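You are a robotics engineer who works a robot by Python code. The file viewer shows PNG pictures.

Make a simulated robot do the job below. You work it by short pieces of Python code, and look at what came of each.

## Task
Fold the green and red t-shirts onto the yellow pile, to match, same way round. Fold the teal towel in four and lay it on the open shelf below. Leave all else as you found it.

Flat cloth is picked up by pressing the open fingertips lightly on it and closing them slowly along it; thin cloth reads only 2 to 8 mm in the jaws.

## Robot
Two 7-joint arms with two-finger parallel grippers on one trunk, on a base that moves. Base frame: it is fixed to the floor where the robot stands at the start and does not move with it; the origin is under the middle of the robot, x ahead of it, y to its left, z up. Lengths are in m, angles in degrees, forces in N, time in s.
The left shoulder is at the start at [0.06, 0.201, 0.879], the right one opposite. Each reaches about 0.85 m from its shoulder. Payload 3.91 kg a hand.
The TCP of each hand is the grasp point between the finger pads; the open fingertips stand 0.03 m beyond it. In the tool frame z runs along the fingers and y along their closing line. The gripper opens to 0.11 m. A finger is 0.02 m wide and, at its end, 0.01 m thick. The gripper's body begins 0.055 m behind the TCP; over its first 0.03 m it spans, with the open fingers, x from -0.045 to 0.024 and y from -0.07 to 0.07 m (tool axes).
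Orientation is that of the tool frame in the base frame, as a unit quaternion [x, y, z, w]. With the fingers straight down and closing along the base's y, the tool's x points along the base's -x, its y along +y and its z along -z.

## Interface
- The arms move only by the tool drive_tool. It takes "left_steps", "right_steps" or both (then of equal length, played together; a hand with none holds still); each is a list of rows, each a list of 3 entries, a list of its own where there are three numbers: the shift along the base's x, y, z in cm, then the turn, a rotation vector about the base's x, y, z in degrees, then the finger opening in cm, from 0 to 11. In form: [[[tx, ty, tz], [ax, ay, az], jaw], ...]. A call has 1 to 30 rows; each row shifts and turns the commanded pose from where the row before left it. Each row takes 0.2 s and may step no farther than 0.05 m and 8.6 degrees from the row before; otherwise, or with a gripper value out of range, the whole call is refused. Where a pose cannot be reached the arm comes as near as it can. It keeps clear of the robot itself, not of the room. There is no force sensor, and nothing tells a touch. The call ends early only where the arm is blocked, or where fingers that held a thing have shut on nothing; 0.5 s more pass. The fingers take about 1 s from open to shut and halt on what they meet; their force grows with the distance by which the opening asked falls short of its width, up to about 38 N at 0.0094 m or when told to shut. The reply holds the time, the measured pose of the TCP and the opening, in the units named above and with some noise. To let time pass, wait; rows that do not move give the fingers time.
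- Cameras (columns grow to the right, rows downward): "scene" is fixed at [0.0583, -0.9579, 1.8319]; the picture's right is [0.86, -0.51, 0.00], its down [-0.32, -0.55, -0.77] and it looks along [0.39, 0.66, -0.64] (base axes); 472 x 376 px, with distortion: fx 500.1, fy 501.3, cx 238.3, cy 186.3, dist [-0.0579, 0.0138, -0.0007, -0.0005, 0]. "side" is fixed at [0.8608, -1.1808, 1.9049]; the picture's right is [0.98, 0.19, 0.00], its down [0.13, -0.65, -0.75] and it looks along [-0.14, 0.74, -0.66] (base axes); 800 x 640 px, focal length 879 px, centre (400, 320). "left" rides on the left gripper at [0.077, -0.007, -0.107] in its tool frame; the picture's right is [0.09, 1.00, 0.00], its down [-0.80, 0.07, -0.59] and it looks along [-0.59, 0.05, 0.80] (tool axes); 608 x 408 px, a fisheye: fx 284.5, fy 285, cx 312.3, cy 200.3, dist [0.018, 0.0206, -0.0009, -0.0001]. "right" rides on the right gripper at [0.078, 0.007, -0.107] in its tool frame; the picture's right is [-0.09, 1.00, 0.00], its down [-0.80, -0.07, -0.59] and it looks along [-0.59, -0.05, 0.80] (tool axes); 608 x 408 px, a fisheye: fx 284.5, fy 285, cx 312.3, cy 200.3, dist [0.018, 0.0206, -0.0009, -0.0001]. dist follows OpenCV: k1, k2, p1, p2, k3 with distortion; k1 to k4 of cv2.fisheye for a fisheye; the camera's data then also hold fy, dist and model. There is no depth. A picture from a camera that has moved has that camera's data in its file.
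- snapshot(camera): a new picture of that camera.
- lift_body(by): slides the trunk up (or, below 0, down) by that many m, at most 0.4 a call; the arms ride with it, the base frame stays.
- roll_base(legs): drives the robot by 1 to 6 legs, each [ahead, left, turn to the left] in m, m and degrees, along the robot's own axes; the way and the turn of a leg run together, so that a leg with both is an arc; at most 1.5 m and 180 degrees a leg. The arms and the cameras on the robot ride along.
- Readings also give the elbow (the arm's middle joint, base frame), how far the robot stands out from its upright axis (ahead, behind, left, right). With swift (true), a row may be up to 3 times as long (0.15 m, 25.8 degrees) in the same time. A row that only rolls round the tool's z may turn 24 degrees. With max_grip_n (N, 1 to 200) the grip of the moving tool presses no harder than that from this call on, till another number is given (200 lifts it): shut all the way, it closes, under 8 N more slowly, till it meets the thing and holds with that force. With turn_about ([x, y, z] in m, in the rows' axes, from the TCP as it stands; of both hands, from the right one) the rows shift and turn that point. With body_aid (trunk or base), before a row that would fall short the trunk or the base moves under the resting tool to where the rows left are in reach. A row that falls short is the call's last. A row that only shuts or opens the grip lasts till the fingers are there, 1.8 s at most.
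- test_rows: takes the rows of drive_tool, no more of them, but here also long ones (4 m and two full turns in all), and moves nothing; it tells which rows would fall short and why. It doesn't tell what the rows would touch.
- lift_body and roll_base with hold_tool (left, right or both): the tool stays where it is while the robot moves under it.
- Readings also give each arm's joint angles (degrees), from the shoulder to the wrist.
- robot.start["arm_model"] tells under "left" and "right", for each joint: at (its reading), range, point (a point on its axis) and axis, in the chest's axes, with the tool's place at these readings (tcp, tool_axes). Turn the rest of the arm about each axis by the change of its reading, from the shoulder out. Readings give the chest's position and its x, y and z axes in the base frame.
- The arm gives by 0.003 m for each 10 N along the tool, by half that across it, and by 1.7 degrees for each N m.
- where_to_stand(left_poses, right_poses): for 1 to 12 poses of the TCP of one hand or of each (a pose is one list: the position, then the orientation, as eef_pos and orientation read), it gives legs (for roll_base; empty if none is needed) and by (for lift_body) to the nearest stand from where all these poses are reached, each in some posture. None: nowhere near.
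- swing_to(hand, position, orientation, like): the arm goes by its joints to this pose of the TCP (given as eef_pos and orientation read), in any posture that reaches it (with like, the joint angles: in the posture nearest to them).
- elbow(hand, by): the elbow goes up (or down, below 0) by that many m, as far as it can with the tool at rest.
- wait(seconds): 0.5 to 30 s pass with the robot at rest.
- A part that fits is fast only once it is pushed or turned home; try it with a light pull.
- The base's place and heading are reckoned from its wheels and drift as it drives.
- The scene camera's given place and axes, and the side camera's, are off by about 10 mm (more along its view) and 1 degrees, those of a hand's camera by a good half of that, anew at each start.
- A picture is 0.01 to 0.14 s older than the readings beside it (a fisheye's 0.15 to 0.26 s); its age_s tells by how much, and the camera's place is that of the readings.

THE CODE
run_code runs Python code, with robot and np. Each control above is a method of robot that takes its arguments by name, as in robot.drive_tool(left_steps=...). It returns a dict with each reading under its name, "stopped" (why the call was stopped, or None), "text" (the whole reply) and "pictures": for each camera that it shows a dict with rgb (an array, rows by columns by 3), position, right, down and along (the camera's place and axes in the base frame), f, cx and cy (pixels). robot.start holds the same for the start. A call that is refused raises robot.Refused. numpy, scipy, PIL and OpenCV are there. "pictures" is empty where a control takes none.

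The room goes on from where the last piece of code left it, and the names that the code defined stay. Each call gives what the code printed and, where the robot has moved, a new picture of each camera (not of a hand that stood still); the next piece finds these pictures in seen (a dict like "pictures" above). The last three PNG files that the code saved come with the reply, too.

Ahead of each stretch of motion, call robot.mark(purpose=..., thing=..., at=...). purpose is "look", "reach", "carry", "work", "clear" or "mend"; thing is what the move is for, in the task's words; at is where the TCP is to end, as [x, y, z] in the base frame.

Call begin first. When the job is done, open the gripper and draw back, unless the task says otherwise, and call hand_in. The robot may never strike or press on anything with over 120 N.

Request:
begin()

```text
The code runs in /workdir/runs/start0.
time: 0.0
left_eef_pos: [0.4536, 0.2419, 1.113]
left_orientation: [-0.001, 1.0, 0.001, 0.0]
left_gripper_width: 0.1101
left_joint angles: [-15.2, 19.9, 1.5, 49.6, -21.9, 114.8, 8.3]
left_elbow: [0.171, 0.282, 1.188]
right_eef_pos: [0.4289, -0.1237, 1.0762]
right_orientation: [0.0, 1.0, 0.0, 0.001]
right_gripper_width: 0.1101
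right_joint angles: [-44.3, 20.4, -21.9, 64.5, -11.3, 104.1, 21.1]
right_elbow: [0.144, -0.233, 1.205]
trunk travel left (down, up): [-0.323, 0.267]
robot x, y, heading: [-0.0002, 0.0027, 0.2]
stands out: [0.5, 0.29, 0.35, 0.3]
chest position: [0.0015, 0.0002, 0.879]
chest axes: [[1.0, 0.0, -0.0017], [0.0, 1.0, -0.0003], [0.0017, 0.0003, 1.0]]
at 0 s; pictures: scene, right, left, side
```

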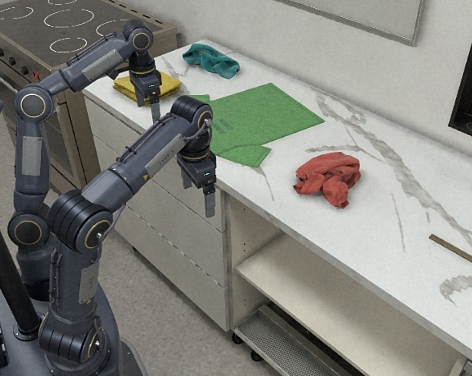

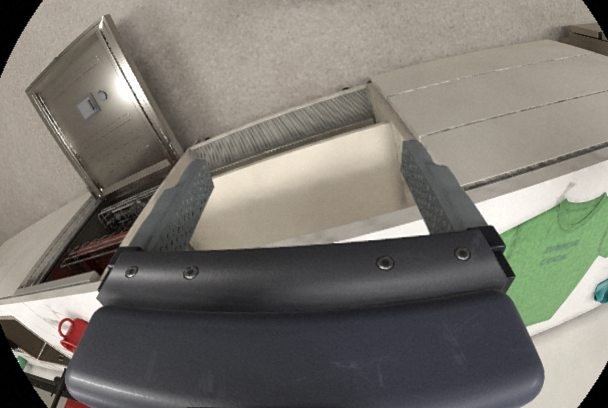

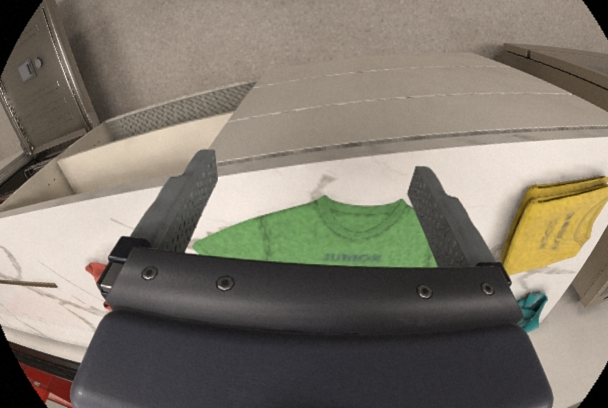

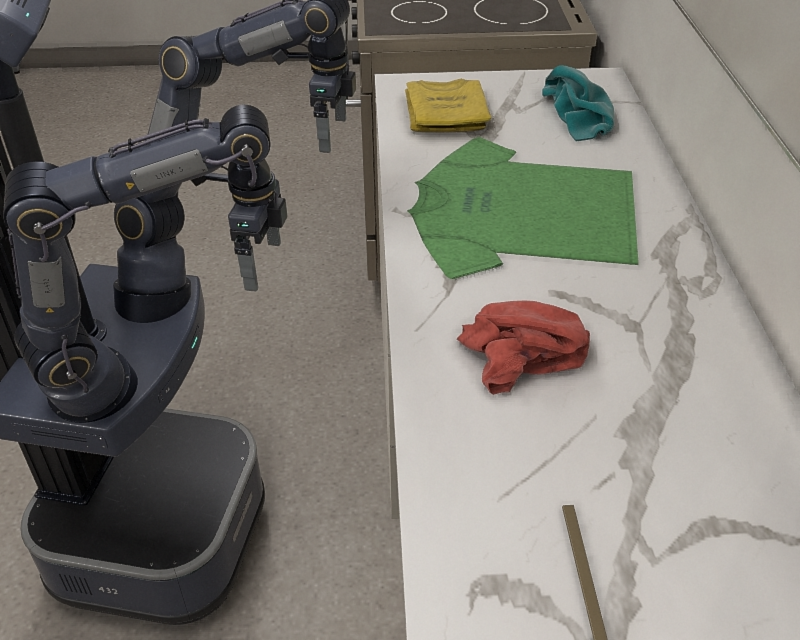

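```python
import numpy as np, cv2, json
from PIL import Image
print(robot.start.keys())
for k,v in robot.start.items():
    if k not in('pictures',): print(k, v)
for c,p in robot.start['pictures'].items():
    print(c,{k:(v if k!='rgb' else v.shape) for k,v in p.items()})
def save(img,name,box=None,s=1):
    a=np.asarray(img)
    if box: a=a[box[1]:box[3],box[0]:box[2]]
    a=cv2.resize(a,None,fx=s,fy=s,interpolation=cv2.INTER_CUBIC)
    Image.fromarray(a).save(name)
P=robot.start['pictures']
save(P['side']['rgb'],'a.png',(370,40,670,300),4)
save(P['scene']['rgb'],'b.png',None,3)
save(P['left']['rgb'],'c.png',None,2)
```

```text
dict_keys(['stopped', 'text', 'time', 'left_eef_pos', 'left_orientation', 'left_gripper_width', 'left_joint angles', 'left_elbow', 'right_eef_pos', 'right_orientation', 'right_gripper_width', 'right_joint angles', 'right_elbow', 'trunk travel left (down, up)', 'robot x, y, heading', 'stands out', 'chest position', 'chest axes', 'pictures', 'arm_model'])
stopped None
text time: 0.0
left_eef_pos: [0.4536, 0.2419, 1.113]
left_orientation: [-0.001, 1.0, 0.001, 0.0]
left_gripper_width: 0.1101
left_joint angles: [-15.2, 19.9, 1.5, 49.6, -21.9, 114.8, 8.3]
left_elbow: [0.171, 0.282, 1.188]
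right_eef_pos: [0.4289, -0.1237, 1.0762]
right_orientation: [0.0, 1.0, 0.0, 0.001]
right_gripper_width: 0.1101
right_joint angles: [-44.3, 20.4, -21.9, 64.5, -11.3, 104.1, 21.1]
right_elbow: [0.144, -0.233, 1.205]
trunk travel left (down, up): [-0.323, 0.267]
robot x, y, heading: [-0.0002, 0.0027, 0.2]
stands out: [0.5, 0.29, 0.35, 0.3]
chest position: [0.0015, 0.0002, 0.879]
chest axes: [[1.0, 0.0, -0.0017], [0.0, 1.0, -0.0003], [0.0017, 0.0003, 1.0]]
time 0.0
left_eef_pos [0.4536, 0.2419, 1.113]
left_orientation [-0.001, 1.0, 0.001, 0.0]
left_gripper_width 0.1101
left_joint angles [-15.2, 19.9, 1.5, 49.6, -21.9, 114.8, 8.3]
left_elbow [0.171, 0.282, 1.188]
right_eef_pos [0.4289, -0.1237, 1.0762]
right_orientation [0.0, 1.0, 0.0, 0.001]
right_gripper_width 0.1101
right_joint angles [-44.3, 20.4, -21.9, 64.5, -11.3, 104.1, 21.1]
right_elbow [0.144, -0.233, 1.205]
trunk travel left (down, up) [-0.323, 0.267]
robot x, y, heading [-0.0002, 0.0027, 0.2]
stands out [0.5, 0.29, 0.35, 0.3]
chest position [0.0015, 0.0002, 0.879]
chest axes [[1.0, 0.0, -0.0017], [0.0, 1.0, -0.0003], [0.0017, 0.0003, 1.0]]
arm_model {'left': {'at': [-15.24, 19.94, 1.55, 49.61, -21.89, 114.75, 8.26], 'range': [[-129.0, 129.0], [-84.0, 118.0], [-147.0, 147.0], [2.0, 152.0], [-164.0, 164.0], [-115.0, 115.0], [-172.0, 172.0]], 'point': [[0.0588, 0.146, -0.1508], [0.0585, 0.2012, 0.0004], [0.0917, 0.2253, 0.0931], [0.1692, 0.2816, 0.3095], [0.2588, 0.2686, 0.3515], [0.4493, 0.2409, 0.4408], [0.4495, 0.241, 0.3708]], 'axis': [[-0.0016, 0.3426, 0.9395], [0.2634, 0.9064, -0.3301], [-0.3275, -0.2379, -0.9144], [0.2878, 0.8967, -0.3363], [-0.8977, 0.1302, -0.4211], [0.1426, 0.9898, 0.002], [-0.0029, -0.0016, 1.0]], 'slides': [False, False, False, False, False, False, False], 'tcp': [0.4499, 0.2413, 0.2358],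 'tool_axes': [[-1.0, -0.001, -0.0029], [-0.001, 1.0, 0.0016], [0.0029, 0.0016, -1.0]]}, 'right': {'at': [-44.27, 20.37, -21.87, 64.49, -11.31, 104.08, 21.06], 'range': [[-129.0, 129.0], [-84.0, 118.0], [-147.0, 147.0], [2.0, 152.0], [-164.0, 164.0], [-115.0, 115.0], [-172.0, 172.0]], 'point': [[0.0588, -0.1464, -0.1509], [0.0585, -0.2017, 0.0003], [0.0836, -0.2111, 0.0981], [0.1422, -0.2333, 0.3262], [0.2324, -0.1985, 0.351], [0.4242, -0.1246, 0.4037], [0.4246, -0.1245, 0.3337]], 'axis': [[0.0016, 0.3432, -0.9393], [-0.6985, 0.6726, 0.2446], [0.2476, -0.0935, 0.9644], [-0.3981, 0.8976, 0.1893], [0.9038, 0.3484, 0.2484], [-0.3596, 0.9331, -0.0007], [0.0051, 0.0013, -1.0]], 'slides': [False, False, False, False, False, False, False], 'tcp': [0.4252, -0.1243, 0.1987], 'tool_axes': [[-1.0, -0.0002, -0.0051], [-0.0002, 1.0, 0.0012], [0.0051, 0.0013, -1.0]]}}
scene {'position': array([ 0.0583, -0.9579,  1.8319]), 'right': array([ 0.8619, -0.5071,  0.    ]), 'down': array([-0.3235, -0.5498, -0.7702]), 'along': array([ 0.3905,  0.6638, -0.6379]), 'f': 500.1, 'cx': 238.3, 'cy': 186.3, 'fy': 501.3, 'dist': array([-0.0579,  0.0138, -0.0007, -0.0005,  0.    ]), 'model': 'radial', 'age_s': 0.048, 'rgb': (376, 472, 3)}
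right {'position': array([ 0.3507, -0.1173,  1.1831]), 'right': array([8.580e-02, 9.963e-01, 1.000e-04]), 'down': array([ 0.8003, -0.069 ,  0.5958]), 'along': array([ 0.5935, -0.0511, -0.8032]), 'f': 284.5, 'cx': 312.3, 'cy': 200.3, 'fy': 285.0, 'dist': array([ 0.018 ,  0.0206, -0.0009, -0.0001]), 'model': 'fisheye', 'age_s': 0.21, 'rgb': (408, 608, 3)}
left {'position': array([0.3764, 0.2342, 1.22  ]), 'right': array([-9.070e-02,  9.958e-01,  6.000e-04]), 'down': array([0.8011, 0.0726, 0.5941]), 'along': array([ 0.5916,  0.0544, -0.8045]), 'f': 284.5, 'cx': 312.3, 'cy': 200.3, 'fy': 285.0, 'dist': array([ 0.018 ,  0.0206, -0.0009, -0.0001]), 'model': 'fisheye', 'age_s': 0.164, 'rgb': (408, 608, 3)}
side {'position': array([ 0.8608, -1.1808,  1.9049]), 'right': array([0.9813, 0.1923, 0.    ]), 'down': array([ 0.1265, -0.6453, -0.7534]), 'along': array([-0.1449,  0.7393, -0.6576]), 'f': 879.2, 'cx': 400.0, 'cy': 320.0, 'age_s': 0.036, 'rgb': (640, 800, 3)}
at 0 s; pictures: a.png, b.png, c.png
```

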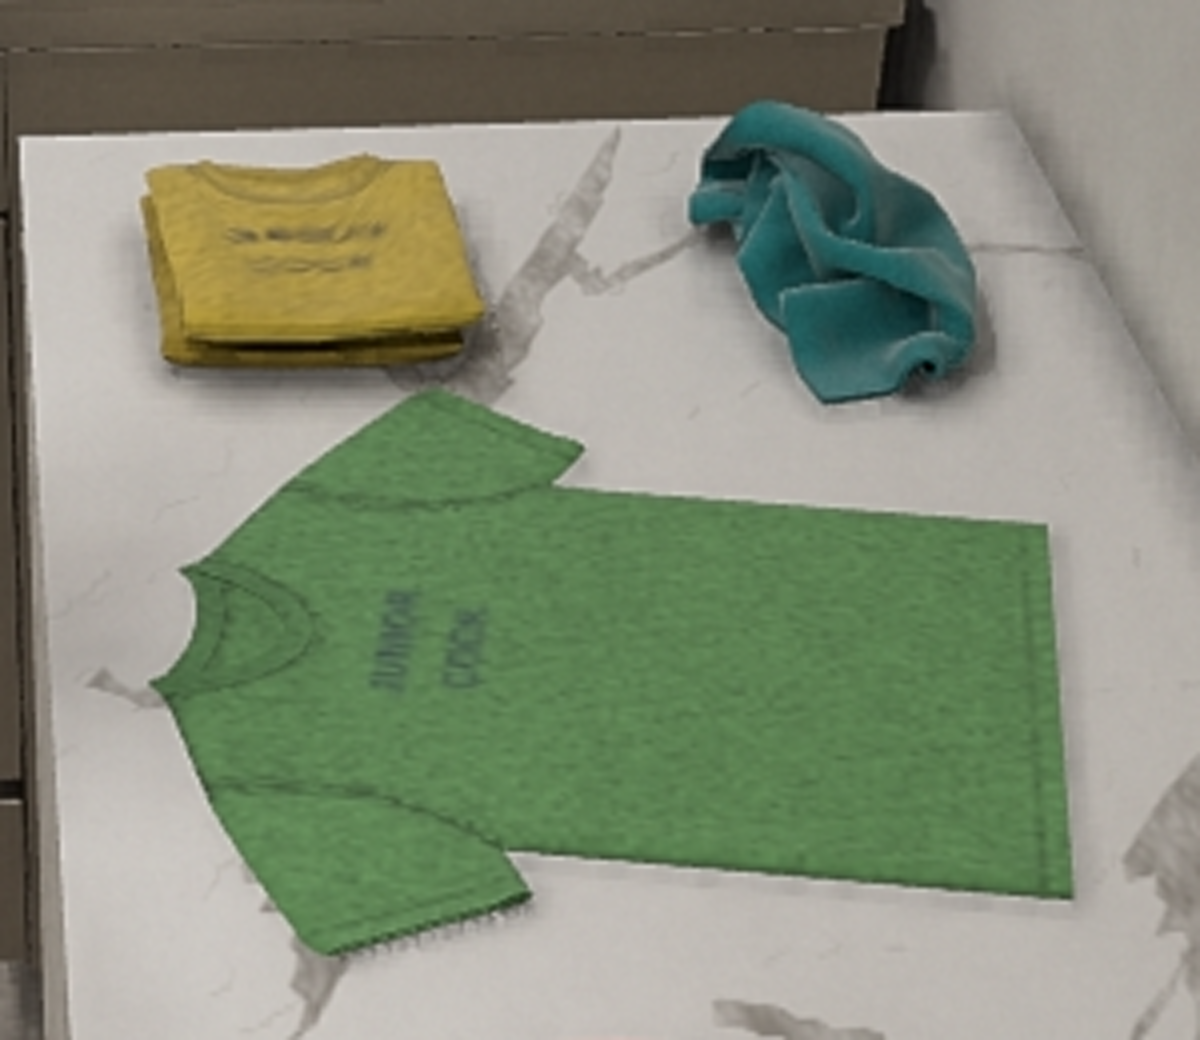

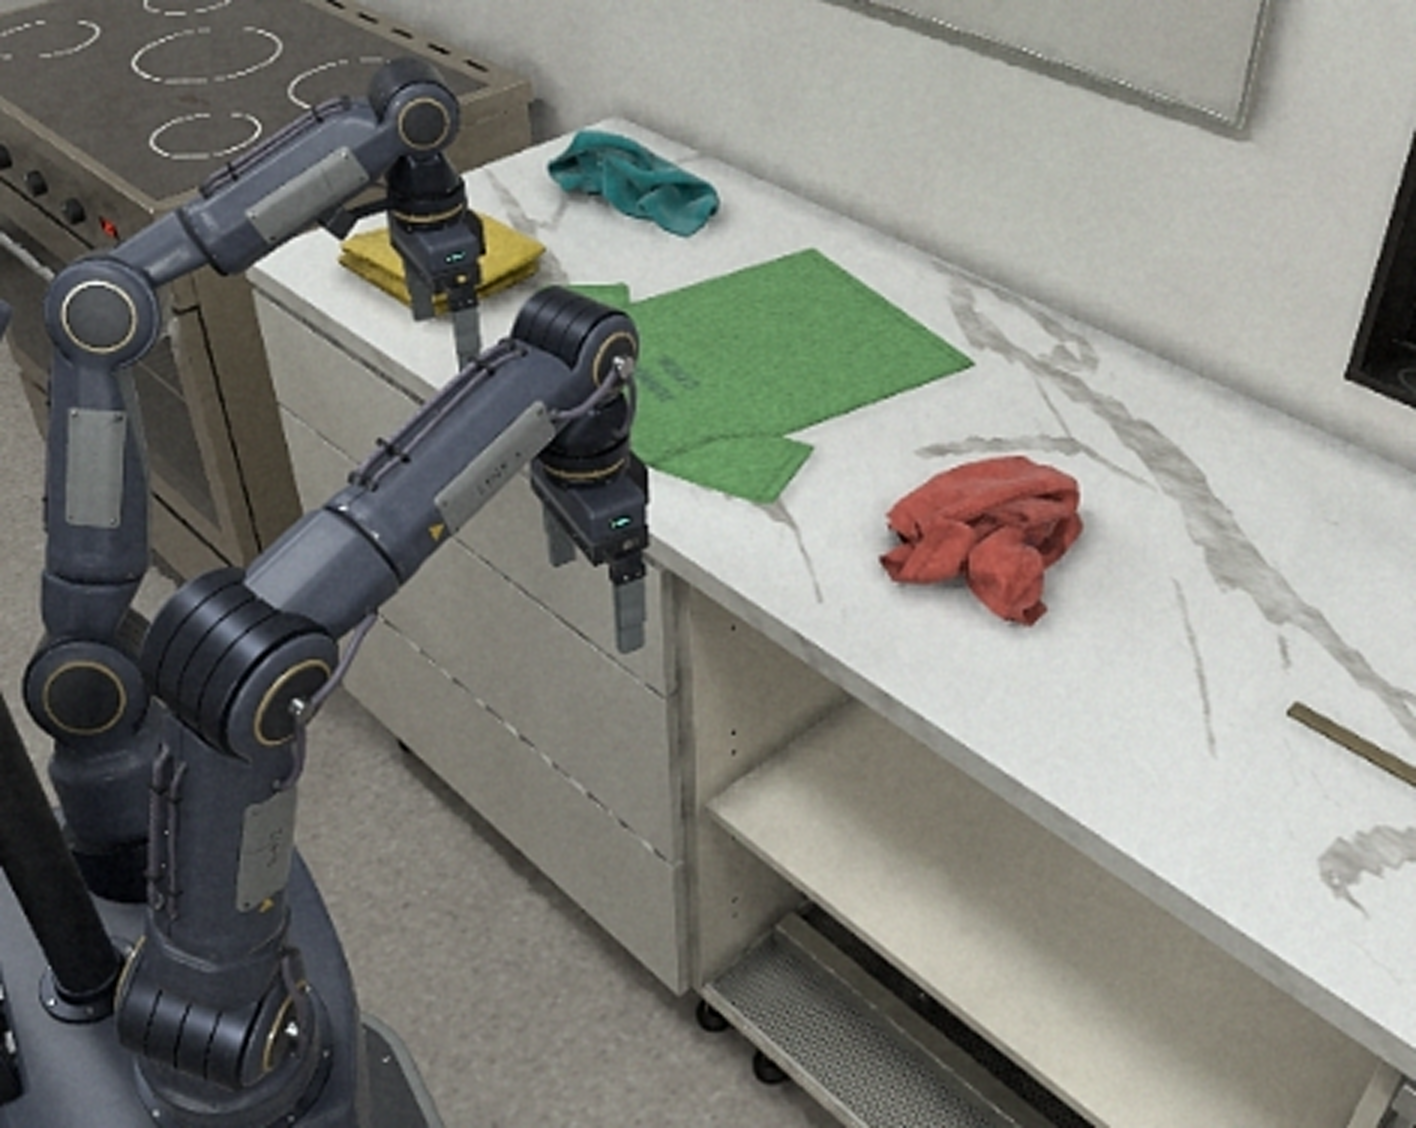

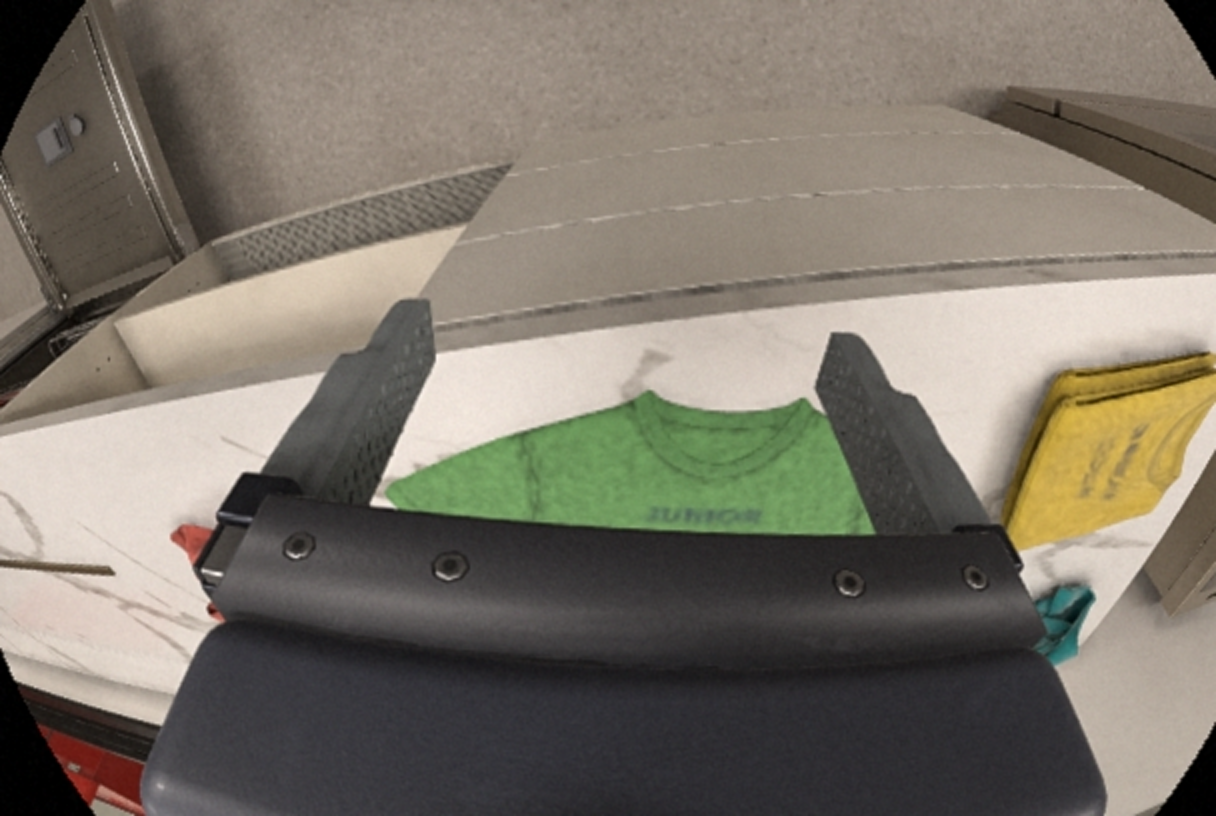

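```python
from scipy.spatial.transform import Rotation as Rot
def Kof(p): return np.array([[p['f'],0,p['cx']],[0,p.get('fy',p['f']),p['cy']],[0,0,1.]])
def Rof(p): return np.array([p['right'],p['down'],p['along']],float)
def ray(p,u,v):
    pt=np.array([[[u,v]]],float); m=p.get('model')
    if m=='fisheye': n=cv2.fisheye.undistortPoints(pt,Kof(p),np.array(p['dist'],float))[0,0]
    elif m=='radial': n=cv2.undistortPoints(pt,Kof(p),np.array(p['dist'],float))[0,0]
    else: n=np.array([(u-p['cx'])/p['f'],(v-p['cy'])/p['f']])
    d=np.array([n[0],n[1],1.])@Rof(p); return d/np.linalg.norm(d)
def hit(p,u,v,z):
    d=ray(p,u,v); o=np.array(p['position']); return o+d*(z-o[2])/d[2]
def proj(p,X):
    X=np.atleast_2d(np.array(X,float)); c=(X-p['position'])@Rof(p).T; m=p.get('model')
    fy=p.get('fy',p['f'])
    if m=='fisheye':
        r=np.hypot(c[:,0],c[:,1])+1e-12; th=np.arctan2(r,c[:,2]); k=p['dist']
        td=th*(1+k[0]*th**2+k[1]*th**4+k[2]*th**6+k[3]*th**8)
        return np.stack([p['f']*td*c[:,0]/r+p['cx'],fy*td*c[:,1]/r+p['cy']],1)
    x=c[:,0]/c[:,2]; y=c[:,1]/c[:,2]
    if m=='radial':
        k1,k2,p1,p2,k3=p['dist']; r2=x*x+y*y; f=1+k1*r2+k2*r2**2+k3*r2**3
        x,y=x*f+2*p1*x*y+p2*(r2+2*x*x), y*f+p1*(r2+2*y*y)+2*p2*x*y
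    return np.stack([p['f']*x+p['cx'],fy*y+p['cy']],1)
def tri(obs):
    A=np.zeros((3,3));b=np.zeros(3);L=[]
    for p,u,v in obs:
        d=ray(p,u,v);M=np.eye(3)-np.outer(d,d);A+=M;b+=M@p['position'];L.append((M,p['position']))
    X=np.linalg.solve(A,b); return X,[round(float(np.linalg.norm(M@(X-o))),4) for M,o in L]
S=P['side'];C=P['scene'];Lc=P['left']
def s4(u,v): return (370+(u+.5)/4-.5,40+(v+.5)/4-.5)
def c3(u,v): return ((u+.5)/3-.5,(v+.5)/3-.5)
print('hem far',tri([(S,*s4(1046,524)),(C,*c3(812,249))]))
print('hem near',tri([(S,*s4(1073,897)),(C,*c3(974,365))]))
print('sleeve near low',tri([(S,*s4(531,897)),(C,*c3(813,446))]))
print('sleeve near top',tri([(S,*s4(322,953)),(C,*c3(772,503)),(Lc,387/2,493/2)]))
print('neck near',tri([(S,*s4(150,683)),(Lc,650/2,391/2)]))
print('neck far',tri([(S,*s4(181,569)),(Lc,805/2,399/2)]))
print('stick',tri([(S,568,506),(C,*c3(1292,708)),(Lc,113/2,571/2)]))
print('counter corner',tri([(S,*s4(20,137)),(C,*c3(247,268))]))
print('counter back corner',tri([(S,*s4(1008,111)),(C,*c3(612,117))]))
```

```text
hem far (array([1.0268298 , 0.45195299, 0.93534013]), [0.0071, 0.0071])
hem near (array([1.03888468, 0.13812131, 0.93075942]), [0.0069, 0.0069])
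sleeve near low (array([0.79831339, 0.10144441, 0.92546873]), [0.0048, 0.0048])
sleeve near top (array([0.71597946, 0.06282895, 0.90900502]), [0.0085, 0.0095, 0.0048])
neck near (array([0.59242105, 0.27024343, 0.91070257]), [0.0019, 0.0019])
neck far (array([0.5886055 , 0.37812055, 0.91100441]), [0.0023, 0.0023])
stick (array([ 0.95080738, -0.41376273,  0.91082442]), [0.0106, 0.0116, 0.005])
counter corner (array([0.40459812, 0.80955064, 0.91958118]), [0.0117, 0.0117])
counter back corner (array([1.00611453, 0.96029058, 0.92680068]), [0.0069, 0.0069])
at 0 s; pictures: none, as the robot has not moved
```

```python
def ortho(p,z,box,res=0.001,grid=0.05,name=None,frame=None):
    # picture: up=+x, left=+y ; box=(x0,x1,y0,y1)
    x0,x1,y0,y1=box
    xs=np.arange(x1,x0,-res); ys=np.arange(y1,y0,-res)
    X,Y=np.meshgrid(xs,ys,indexing='ij')
    Pw=np.stack([X.ravel(),Y.ravel(),np.full(X.size,z)],1)
    if frame is not None: Pw=frame(Pw)
    uv=proj(p,Pw).astype(np.float32)
    im=cv2.remap(np.asarray(p['rgb']),uv[:,0].reshape(X.shape),uv[:,1].reshape(X.shape),cv2.INTER_CUBIC).copy()
    if grid:
        ov=im.copy()
        for x in np.arange(np.ceil(x0/grid)*grid,x1,grid):
            r=int(round((x1-x)/res)); cv2.line(ov,(0,r),(im.shape[1],r),(0,0,255),1)
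        for y in np.arange(np.ceil(y0/grid)*grid,y1,grid):
            c=int(round((y1-y)/res)); cv2.line(ov,(c,0),(c,im.shape[0]),(0,0,255),1)
        im=cv2.addWeighted(ov,0.22,im,0.78,0)
        for x in np.arange(np.ceil(x0/grid)*grid,x1,grid):
            r=int(round((x1-x)/res)); cv2.putText(im,'%.2f'%x,(2,r-2),0,0.4,(0,0,160),1,cv2.LINE_AA)
        for y in np.arange(np.ceil(y0/grid)*grid,y1,grid):
            c=int(round((y1-y)/res)); cv2.putText(im,'%.2f'%y,(c-15,12),0,0.38,(0,0,160),1,cv2.LINE_AA)
    if name: Image.fromarray(im).save(name)
    return im
ortho(S,0.915,(0.35,1.4,-0.6,1.05),0.00125,0.1,'a.png')
ortho(C,0.915,(0.35,1.4,-0.6,1.05),0.00125,0.1,'b.png')
a=cv2.resize(S['rgb'][60:310,210:380],None,fx=4,fy=4,interpolation=cv2.INTER_CUBIC)
b=cv2.resize(C['rgb'][70:236,120:235],None,fx=6,fy=6,interpolation=cv2.INTER_CUBIC)
im=np.zeros((1000,680+690,3),np.uint8); im[:1000,:680]=a; im[:996,680:]=b
def qR(q): return Rot.from_quat(q).as_matrix()
for h in('left','right'):
    R=qR(robot.start[h+'_orientation']);t=np.array(robot.start[h+'_eef_pos'])
    for sy in(-1,1):
        for sx in(-1,1):
            X=t+R@np.array([sx*0.01,sy*0.065,0.03])
            u,v=proj(S,X)[0]; cv2.circle(im,(int((u-210+.5)*4),int((v-60+.5)*4)),2,(255,0,0),-1)
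            u,v=proj(C,X)[0]; cv2.circle(im,(int(680+(u-120+.5)*6),int((v-70+.5)*6)),2,(255,0,0),-1)
Image.fromarray(im).save('c.png')
```

```text
at 0 s; pictures: a.png, b.png, c.png
```

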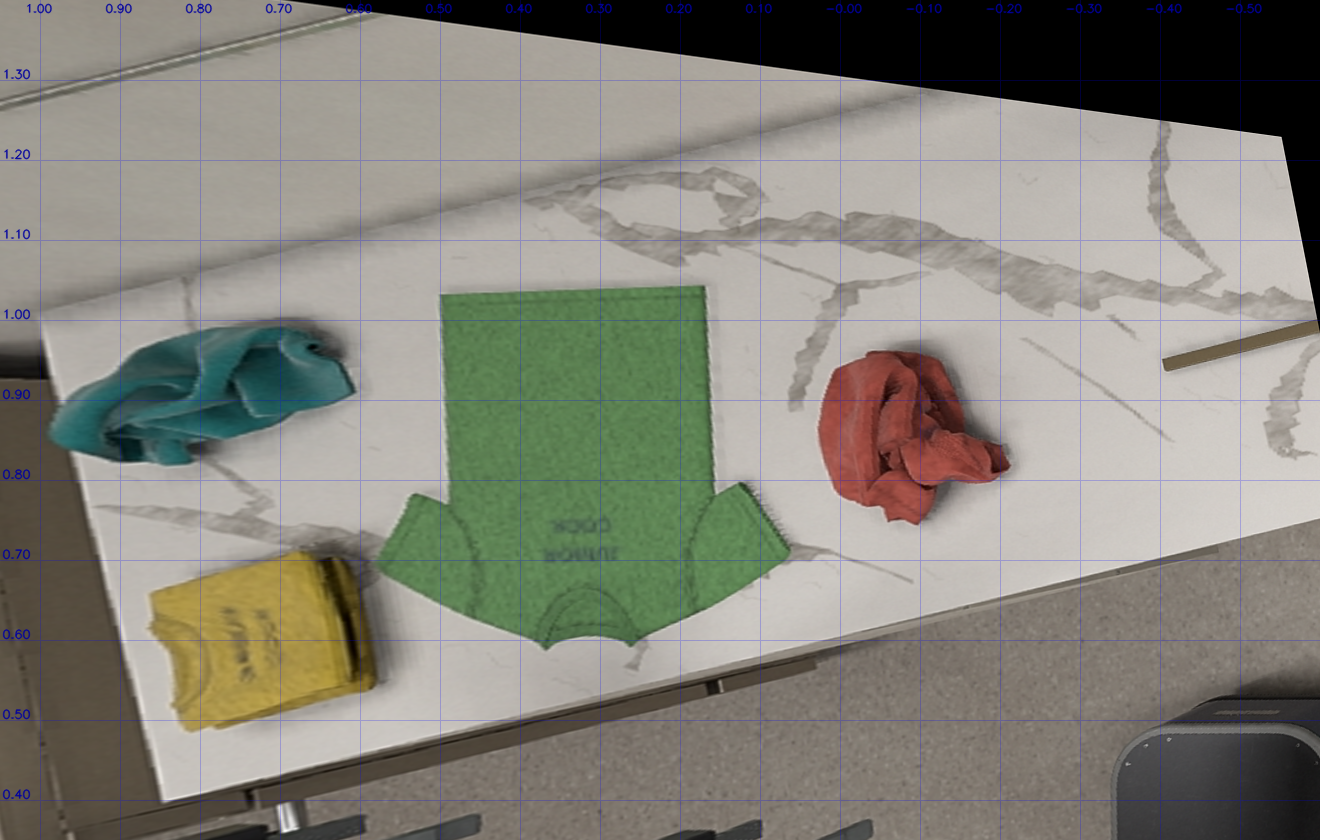

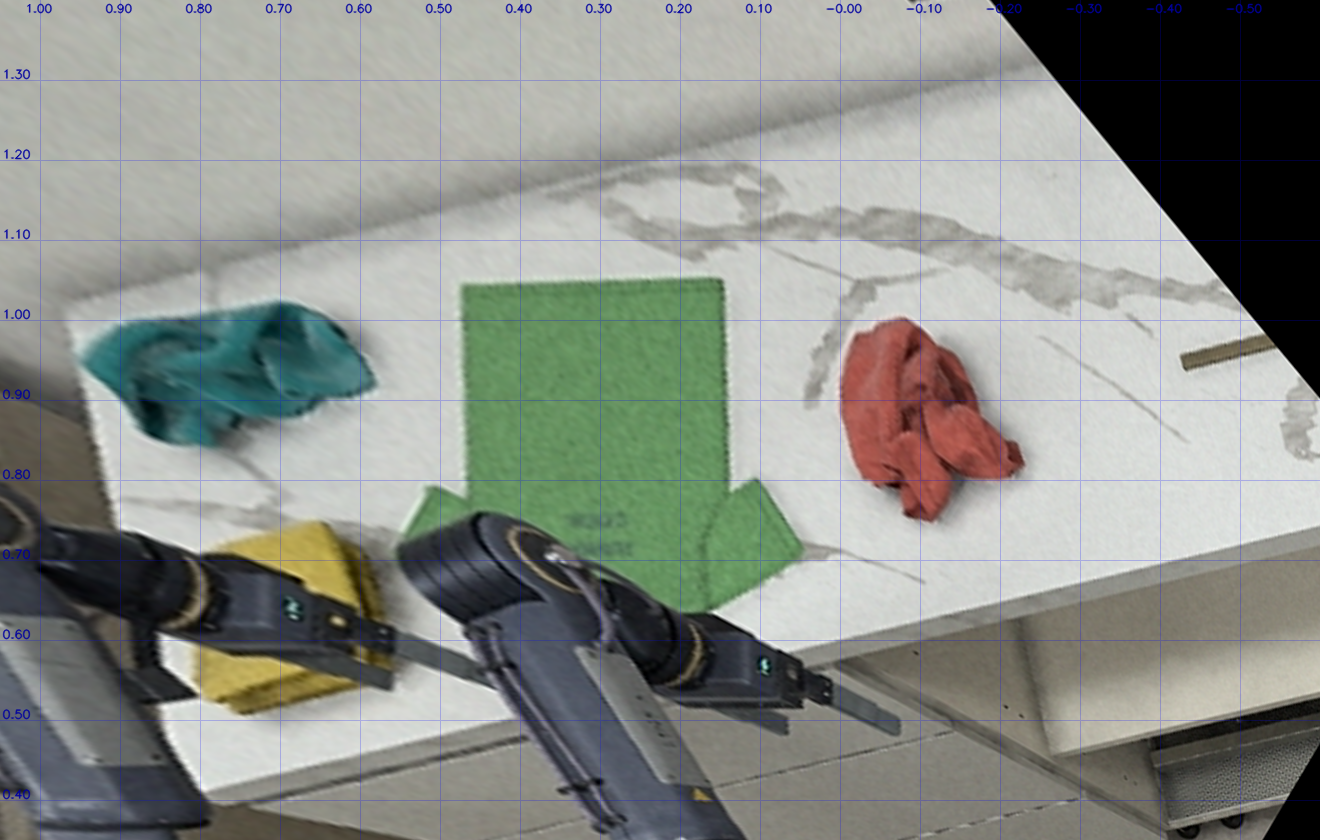

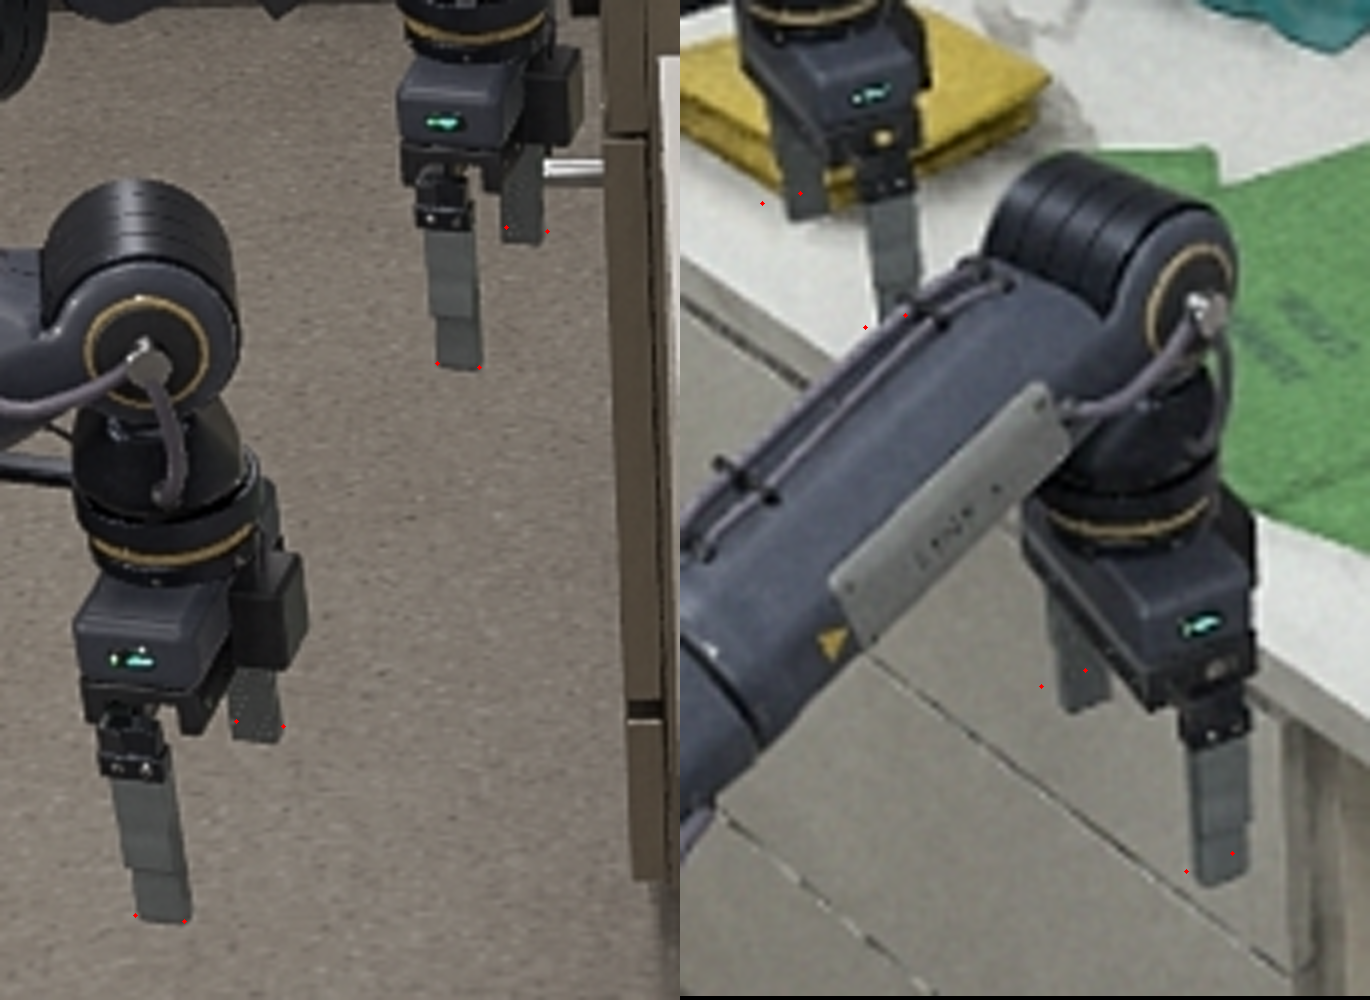

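```python
import time,copy
Rc=P['right']
save(Rc['rgb'],'a.png',None,2.4)
save(S['rgb'],'b.png',(385,60,515,150),10)
save(Lc['rgb'],'c.png',(480,150,608,350),6)
```

```text
at 0 s; pictures: a.png, b.png, c.png
```

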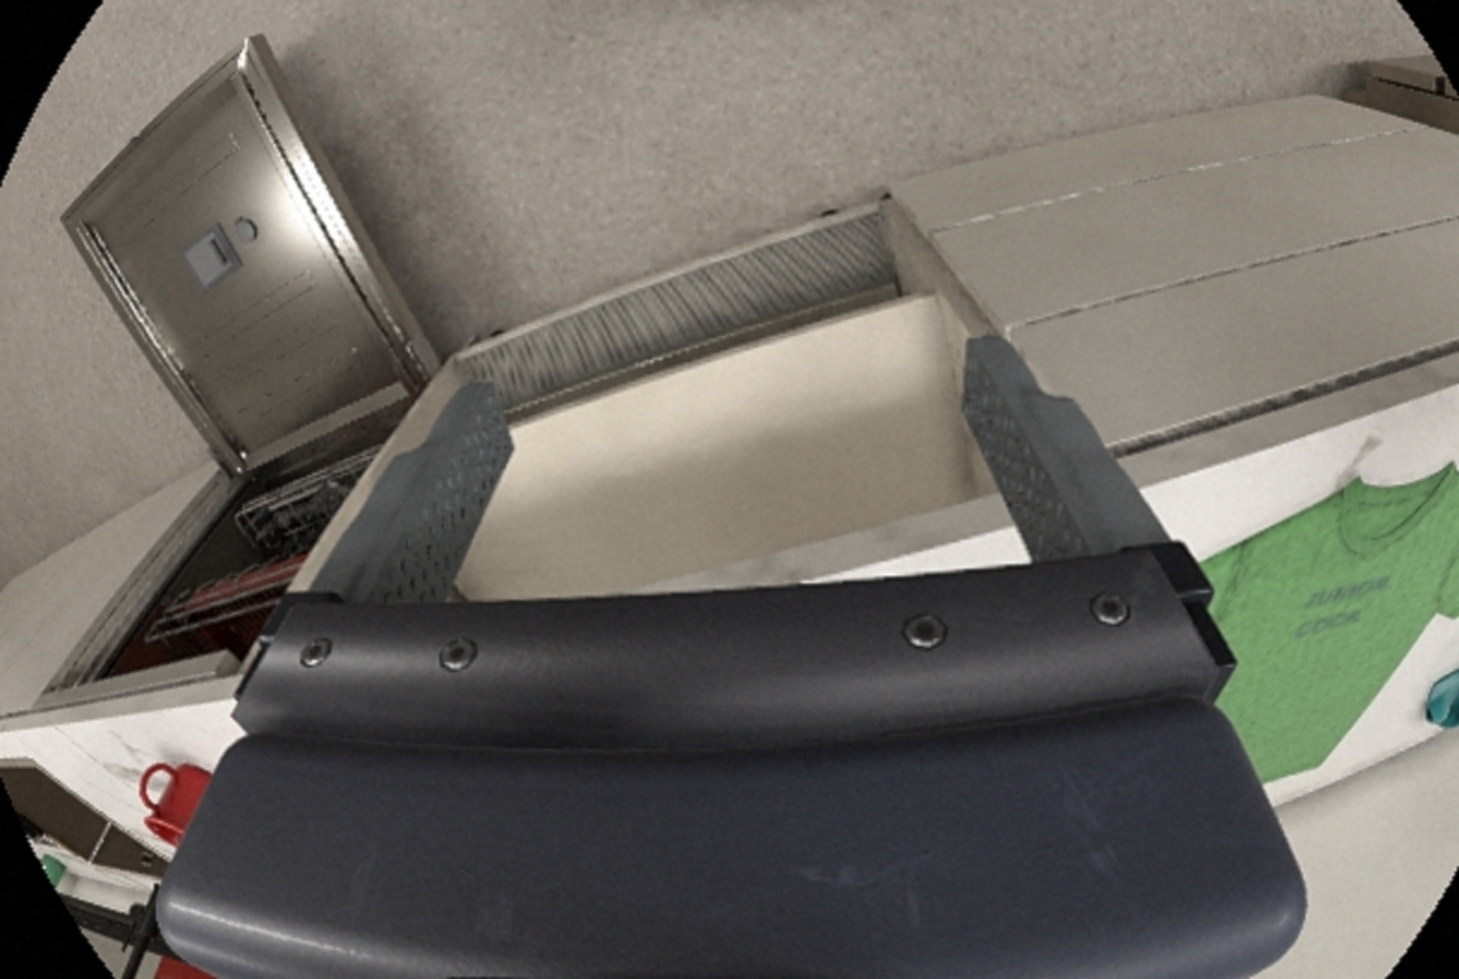

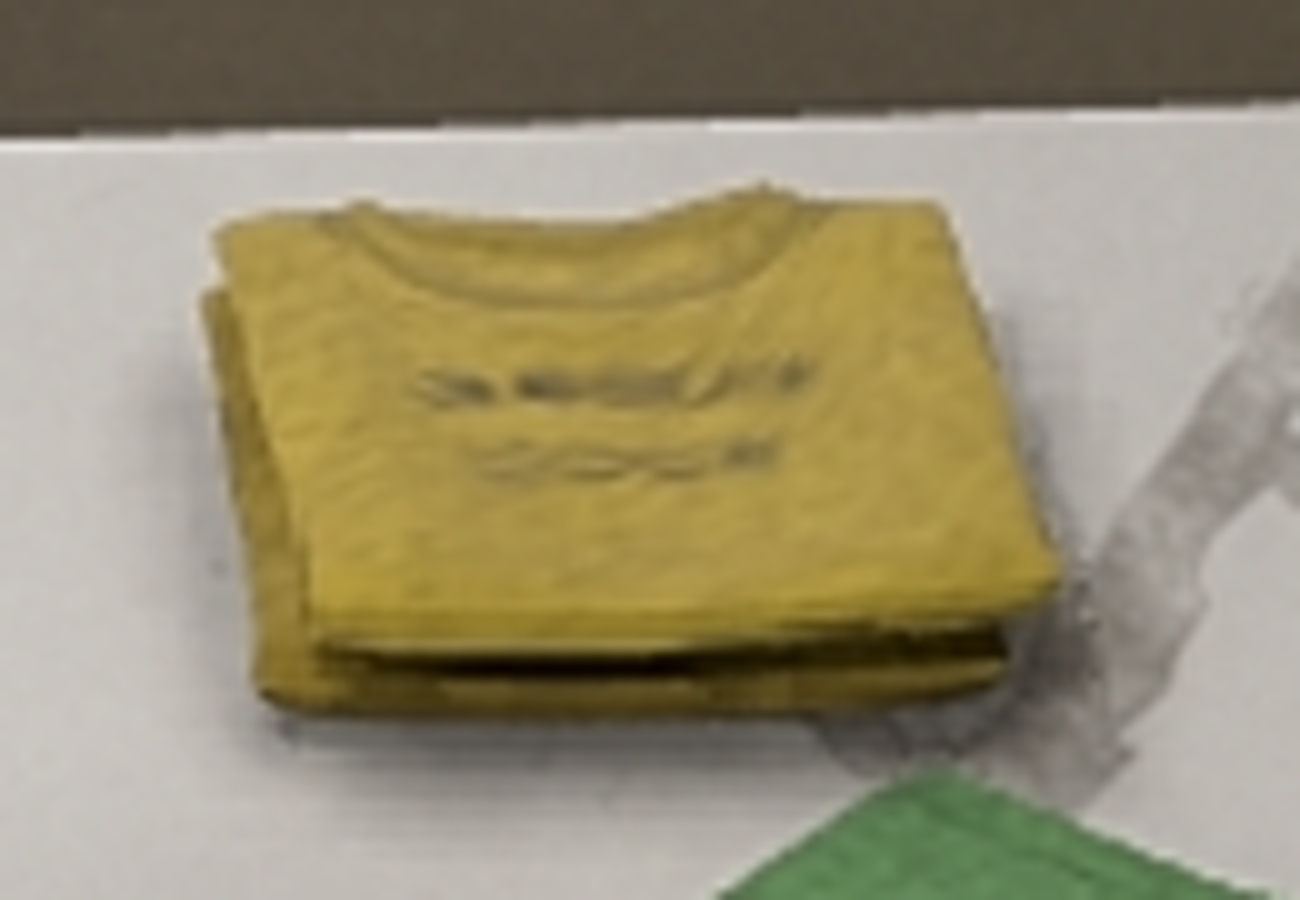

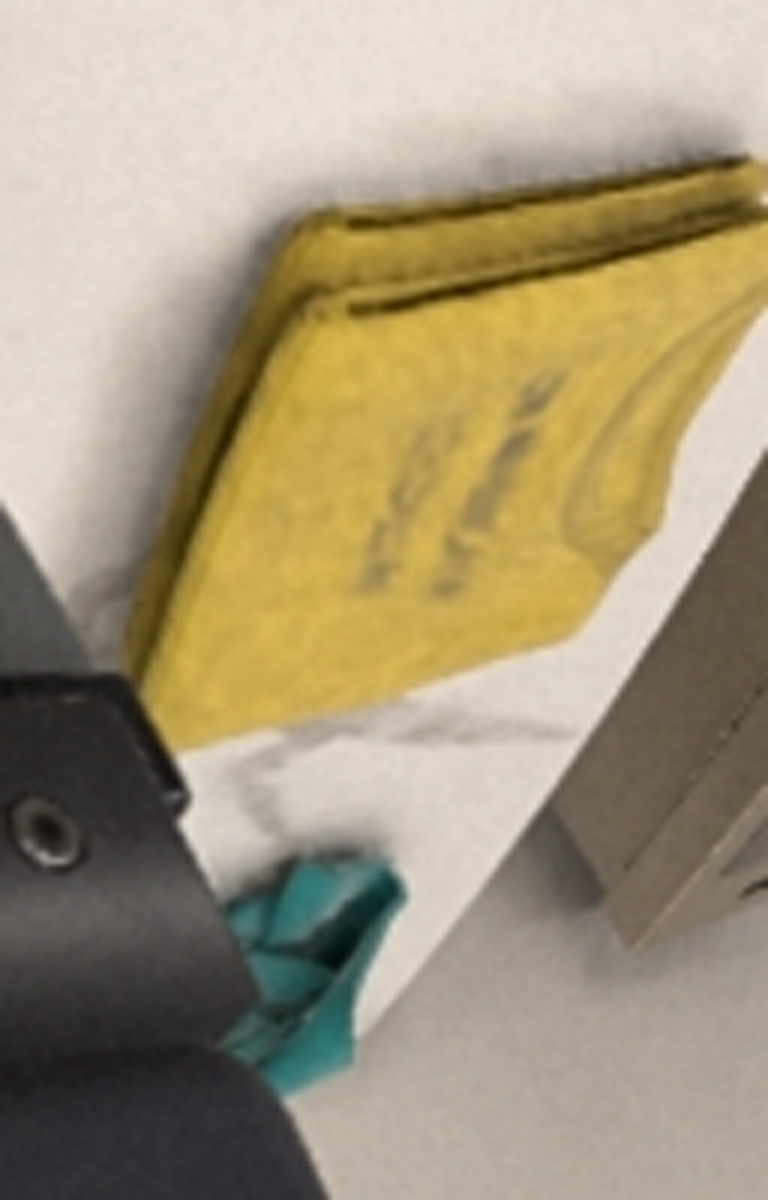

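```python
from scipy.optimize import least_squares
def l2(u,v): return ((u+.5)/2-.5,(v+.5)/2-.5)
def r24(u,v): return ((u+.5)/2.4-.5,(v+.5)/2.4-.5)
pts={
'hemfar':({'side':s4(1046,524),'scene':c3(812,249),'right':r24(1325,768)},0.003),
'hemnear':({'side':s4(1073,897),'scene':c3(974,365)},0.003),
'slnl':({'side':s4(531,895),'scene':c3(813,446)},0.003),
'slnt':({'side':s4(320,955),'scene':c3(772,504),'left':l2(385,493)},0.003),
'neckn':({'side':s4(150,683),'left':l2(650,391),'right':r24(1359,477)},0.003),
'neckf':({'side':s4(181,569),'left':l2(805,399),'right':r24(1454,462)},0.003),
'armf':({'side':s4(553,485),'scene':c3(631,303),'right':r24(1438,614)},0.003),
'stick':({'side':(568,506),'scene':c3(1292,708),'left':l2(113,571)},0.004),
'cback':({'side':s4(1008,111),'scene':c3(612,117)},0.0),
'v1':({'side':(415.5,331),'scene':c3(822,603),'left':l2(222,437)},0.0),
'v2':({'side':(499,499),'scene':c3(1213,753)},0.0),
'shelfL':({'scene':c3(708,805),'right':r24(935,294)},None),
'dr0':({'scene':c3(683,995),'left':l2(513,163),'right':r24(888,192)},None),
'dr1':({'scene':c3(677,868),'left':l2(457,243),'right':r24(930,232)},None),
'dr2':({'scene':c3(667,698),'right':r24(1008,330)},None),
}
def toolpt(rd,h,p): return np.array(rd[h+'_eef_pos'])+qR(rd[h+'_orientation'])@np.array(p)
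st=robot.start
fs=lambda u,v:(210+(u+.5)/4-.5,60+(v+.5)/4-.5)
fc=lambda u,v:(120+(u-680+.5)/6-.5,70+(v+.5)/6-.5)
known=[('side',toolpt(st,'right',(0.01,-0.065,0.03)),fs(139,917)),('side',toolpt(st,'right',(-0.01,-0.065,0.03)),fs(190,923)),
('side',toolpt(st,'left',(0.01,-0.065,0.03)),fs(438,366)),('side',toolpt(st,'left',(-0.01,-0.065,0.03)),fs(482,371)),
('scene',toolpt(st,'right',(0.01,-0.065,0.03)),fc(1199,888)),('scene',toolpt(st,'right',(-0.01,-0.065,0.03)),fc(1246,872)),
('left',toolpt(st,'left',(0.01,-0.055,0.03)),l2(429,300)),('left',toolpt(st,'left',(-0.01,-0.055,0.03)),l2(436,357)),
('left',toolpt(st,'left',(0.01,0.055,0.03)),l2(833,333)),('left',toolpt(st,'left',(-0.01,0.055,0.03)),l2(815,387)),
('right',toolpt(st,'right',(0.01,-0.055,0.03)),r24(495,383)),('right',toolpt(st,'right',(-0.01,-0.055,0.03)),r24(514,447)),
('right',toolpt(st,'right',(0.01,0.055,0.03)),r24(968,338)),('right',toolpt(st,'right',(-0.01,0.055,0.03)),r24(962,408)),
]
names=['side','scene','left','right']
def adj(p,d):
    q=dict(p); R=Rof(p); q['position']=np.array(p['position'])+d[:3]@R
    R2=Rot.from_rotvec(d[3:6]).as_matrix()@R; q['right'],q['down'],q['along']=R2; return q
X0=[tri([(P[c],*uv) for c,uv in o.items()])[0] for o,_ in pts.values()]
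def res(x):
    cams={n:adj(P[n],x[6*i:6*i+6]) for i,n in enumerate(names)}; r=[]
    for i,n in enumerate(names):
        s=1 if i<2 else 0.6
        r+=list(x[6*i:6*i+3]/(np.array([.007,.007,.012])*s))+list(x[6*i+3:6*i+6]/np.radians(0.7*s))
    zc=x[24]
    for j,(o,h) in enumerate(pts.values()):
        X=x[25+3*j:28+3*j]
        for c,uv in o.items(): r+=list((proj(cams[c],X)[0]-uv)/(0.7 if h is not None else 1.2))
        if h is not None: r.append((X[2]-zc-h)/0.001)
    for c,X,uv in known: r+=list((proj(cams[c],X)[0]-uv)/(0.7 if c in('side','scene') else 2))
    return np.array(r)
sol=least_squares(res,np.r_[np.zeros(24),0.91,np.ravel(X0)],loss='soft_l1')
x=sol.x; print('zc',x[24],'cost',sol.cost, 'sd',np.sqrt(np.linalg.inv(sol.jac.T@sol.jac)[24,24]))
CAL={n:x[6*i:6*i+6].copy() for i,n in enumerate(names)}
for n in names: print(n,np.round(CAL[n][:3]*1000,1),np.round(np.degrees(CAL[n][3:]),2))
for j,k in enumerate(pts): print(k,np.round(x[25+3*j:28+3*j],3),{c:np.round(proj(adj(P[c],CAL[c]),x[25+3*j:28+3*j])[0]-uv,1).tolist() for c,uv in pts[k][0].items()})
for c,X,uv in known: print(c,np.round(proj(adj(P[c],CAL[c]),X)[0]-uv,1))
```

```text
zc 0.9064570409876236 cost 58.610909481761645 sd 0.0018584248457292844
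side [ 0.3 -2.9 -6.1] [ 0.12  0.05 -0.14]
scene [10.   4.2 23.4] [-0.47  0.92  0.18]
left [-1.  -2.2  2.7] [-0.35  0.01  0.12]
right [6.7 1.1 0. ] [ 0.44  0.57 -0.14]
hemfar [1.034 0.506 0.91 ] {'side': [0.3, 0.1], 'scene': [-0.7, -0.2], 'right': [-0.5, -1.8]}
hemnear [1.045 0.177 0.909] {'side': [-0.0, 0.1], 'scene': [-0.1, -0.2]}
slnl [0.798 0.131 0.91 ] {'side': [0.2, 0.1], 'scene': [-0.4, 0.3]}
slnt [0.709 0.067 0.91 ] {'side': [0.5, 0.2], 'scene': [-0.4, 0.1], 'left': [-0.0, -0.3]}
neckn [0.59  0.269 0.909] {'side': [-0.2, 0.2], 'left': [-0.1, 0.2], 'right': [0.4, 0.0]}
neckf [0.586 0.377 0.909] {'side': [-0.2, 0.2], 'left': [-0.1, 0.1], 'right': [0.6, 0.3]}
armf [0.771 0.498 0.909] {'side': [0.1, 0.1], 'scene': [-0.3, 0.1], 'right': [0.1, 0.2]}
stick [ 0.945 -0.403  0.91 ] {'side': [-0.1, -0.2], 'scene': [0.2, -0.0], 'left': [-0.4, 0.8]}
cback [1.011 1.02  0.906] {'side': [-0.2, -0.3], 'scene': [0.8, -0.0]}
v1 [ 0.671 -0.083  0.907] {'side': [-0.1, 0.3], 'scene': [-0.4, 0.4], 'left': [0.2, 0.4]}
v2 [ 0.85  -0.407  0.907] {'side': [0.1, -0.2], 'scene': [0.0, 0.5]}
shelfL [0.622 0.053 0.525] {'scene': [-0.4, 0.3], 'right': [0.0, 0.4]}
dr0 [0.59  0.055 0.193] {'scene': [1.4, -1.8], 'left': [1.1, -5.7], 'right': [-1.9, 0.0]}
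dr1 [0.569 0.03  0.48 ] {'scene': [-0.1, -1.5], 'left': [1.0, -32.1], 'right': [-10.3, 1.4]}
dr2 [0.586 0.074 0.694] {'scene': [-0.4, 0.3], 'right': [0.0, 0.3]}
side [ 0.1 -0. ]
side [-0.3 -0. ]
side [ 0.2 -0.2]
side [-0.2 -0.4]
scene [ 0.7 -0. ]
scene [ 0.7 -0.4]
left [ 0.7 -1.8]
left [0.3 1.2]
left [-0.6 -1.6]
left [-0.9  0.8]
right [ 0.2 -2.6]
right [ 1.6 -0.3]
right [-0.5 -0.5]
right [-0.4  1.7]
at 0 s; pictures: none, as the robot has not moved
```

```python
for k in('dr0','dr1'): pts.pop(k)
X0=[tri([(P[c],*uv) for c,uv in o.items()])[0] for o,_ in pts.values()]
sol=least_squares(res,np.r_[np.zeros(24),0.91,np.ravel(X0)],loss='soft_l1')
x=sol.x; print('zc',x[24],'cost',sol.cost)
CAL={n:x[6*i:6*i+6].copy() for i,n in enumerate(names)}
for n in names: print(n,np.round(CAL[n][:3]*1000,1),np.round(np.degrees(CAL[n][3:]),2))
ZC=float(x[24])
def cam(pics,n): return adj(pics[n],CAL[n])
S0=cam(P,'side');C0=cam(P,'scene');L0=cam(P,'left');R0=cam(P,'right')
# counter edge
g=S['rgb'].astype(float).mean(2)
E=[]
for v in range(90,630,20):
    u0=int(375+(v-74)*(406-375)/566)
    seg=g[v-1:v+2,u0-6:u0+7].mean(0); d=np.diff(seg); k=np.argmax(d); E.append(hit(S0,u0-6+k+.5,v,ZC))
E=np.array(E); pf=np.polyfit(E[:,1],E[:,0],1); print(pf,np.degrees(np.arctan(-pf[0])),np.round(E[:,0]-np.polyval(pf,E[:,1]),3))
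print('corner',hit(S0,*s4(20,137),ZC),'back',hit(S0,*s4(1008,111),ZC))
for z in(0.15,0.2,0.25,0.3): print(z,hit(S0,258,470,z),hit(S0,240,425,z),hit(S0,205,560,z))
for z in(0.6,0.65,0.7): print(z,hit(S0,200,300,z),hit(S0,130,420,z))
```

```text
zc 0.908742251581758 cost 12.749950713989882
side [ 2.5 -0.  -9. ] [ 0.02  0.12 -0.15]
scene [11.7  0.6 12.3] [-0.34  0.96  0.14]
left [-0.3 -3.5  2.9] [0.07 0.31 0.13]
right [5.8 2.1 1.3] [-0.02  0.31 -0.54]
[-0.24939052  0.60242119] 14.00337235524807 [ 0.003  0.003  0.004 -0.001 -0.003 -0.004 -0.004 -0.006  0.003  0.003
 -0.009  0.002  0.001  0.001  0.002  0.002  0.001  0.001  0.001  0.
 -0.    -0.     0.001  0.     0.    -0.    -0.   ]
corner [0.39368178 0.8626595  0.90874225] back [1.0113656  1.01712419 0.90874225]
0.15 [0.22740727 0.15184741 0.15      ] [0.13217738 0.28970944 0.15      ] [ 0.18934218 -0.12611813  0.15      ]
0.2 [0.24549947 0.11383107 0.2       ] [0.1529737  0.24777842 0.2       ] [ 0.20851526 -0.15624145  0.2       ]
0.25 [0.26359167 0.07581473 0.25      ] [0.17377001 0.20584739 0.25      ] [ 0.22768834 -0.18636476  0.25      ]
0.3 [0.28168386 0.03779839 0.3       ] [0.19456632 0.16391637 0.3       ] [ 0.24686142 -0.21648808  0.3       ]
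0.6 [0.10042903 0.26680647 0.6       ] [ 0.09786506 -0.11664974  0.6       ]
0.65 [0.12957559 0.21135439 0.65      ] [ 0.12710942 -0.15747536  0.65      ]
0.7 [0.15872215 0.15590231 0.7       ] [ 0.15635379 -0.19830098  0.7       ]
at 0 s; pictures: none, as the robot has not moved
```

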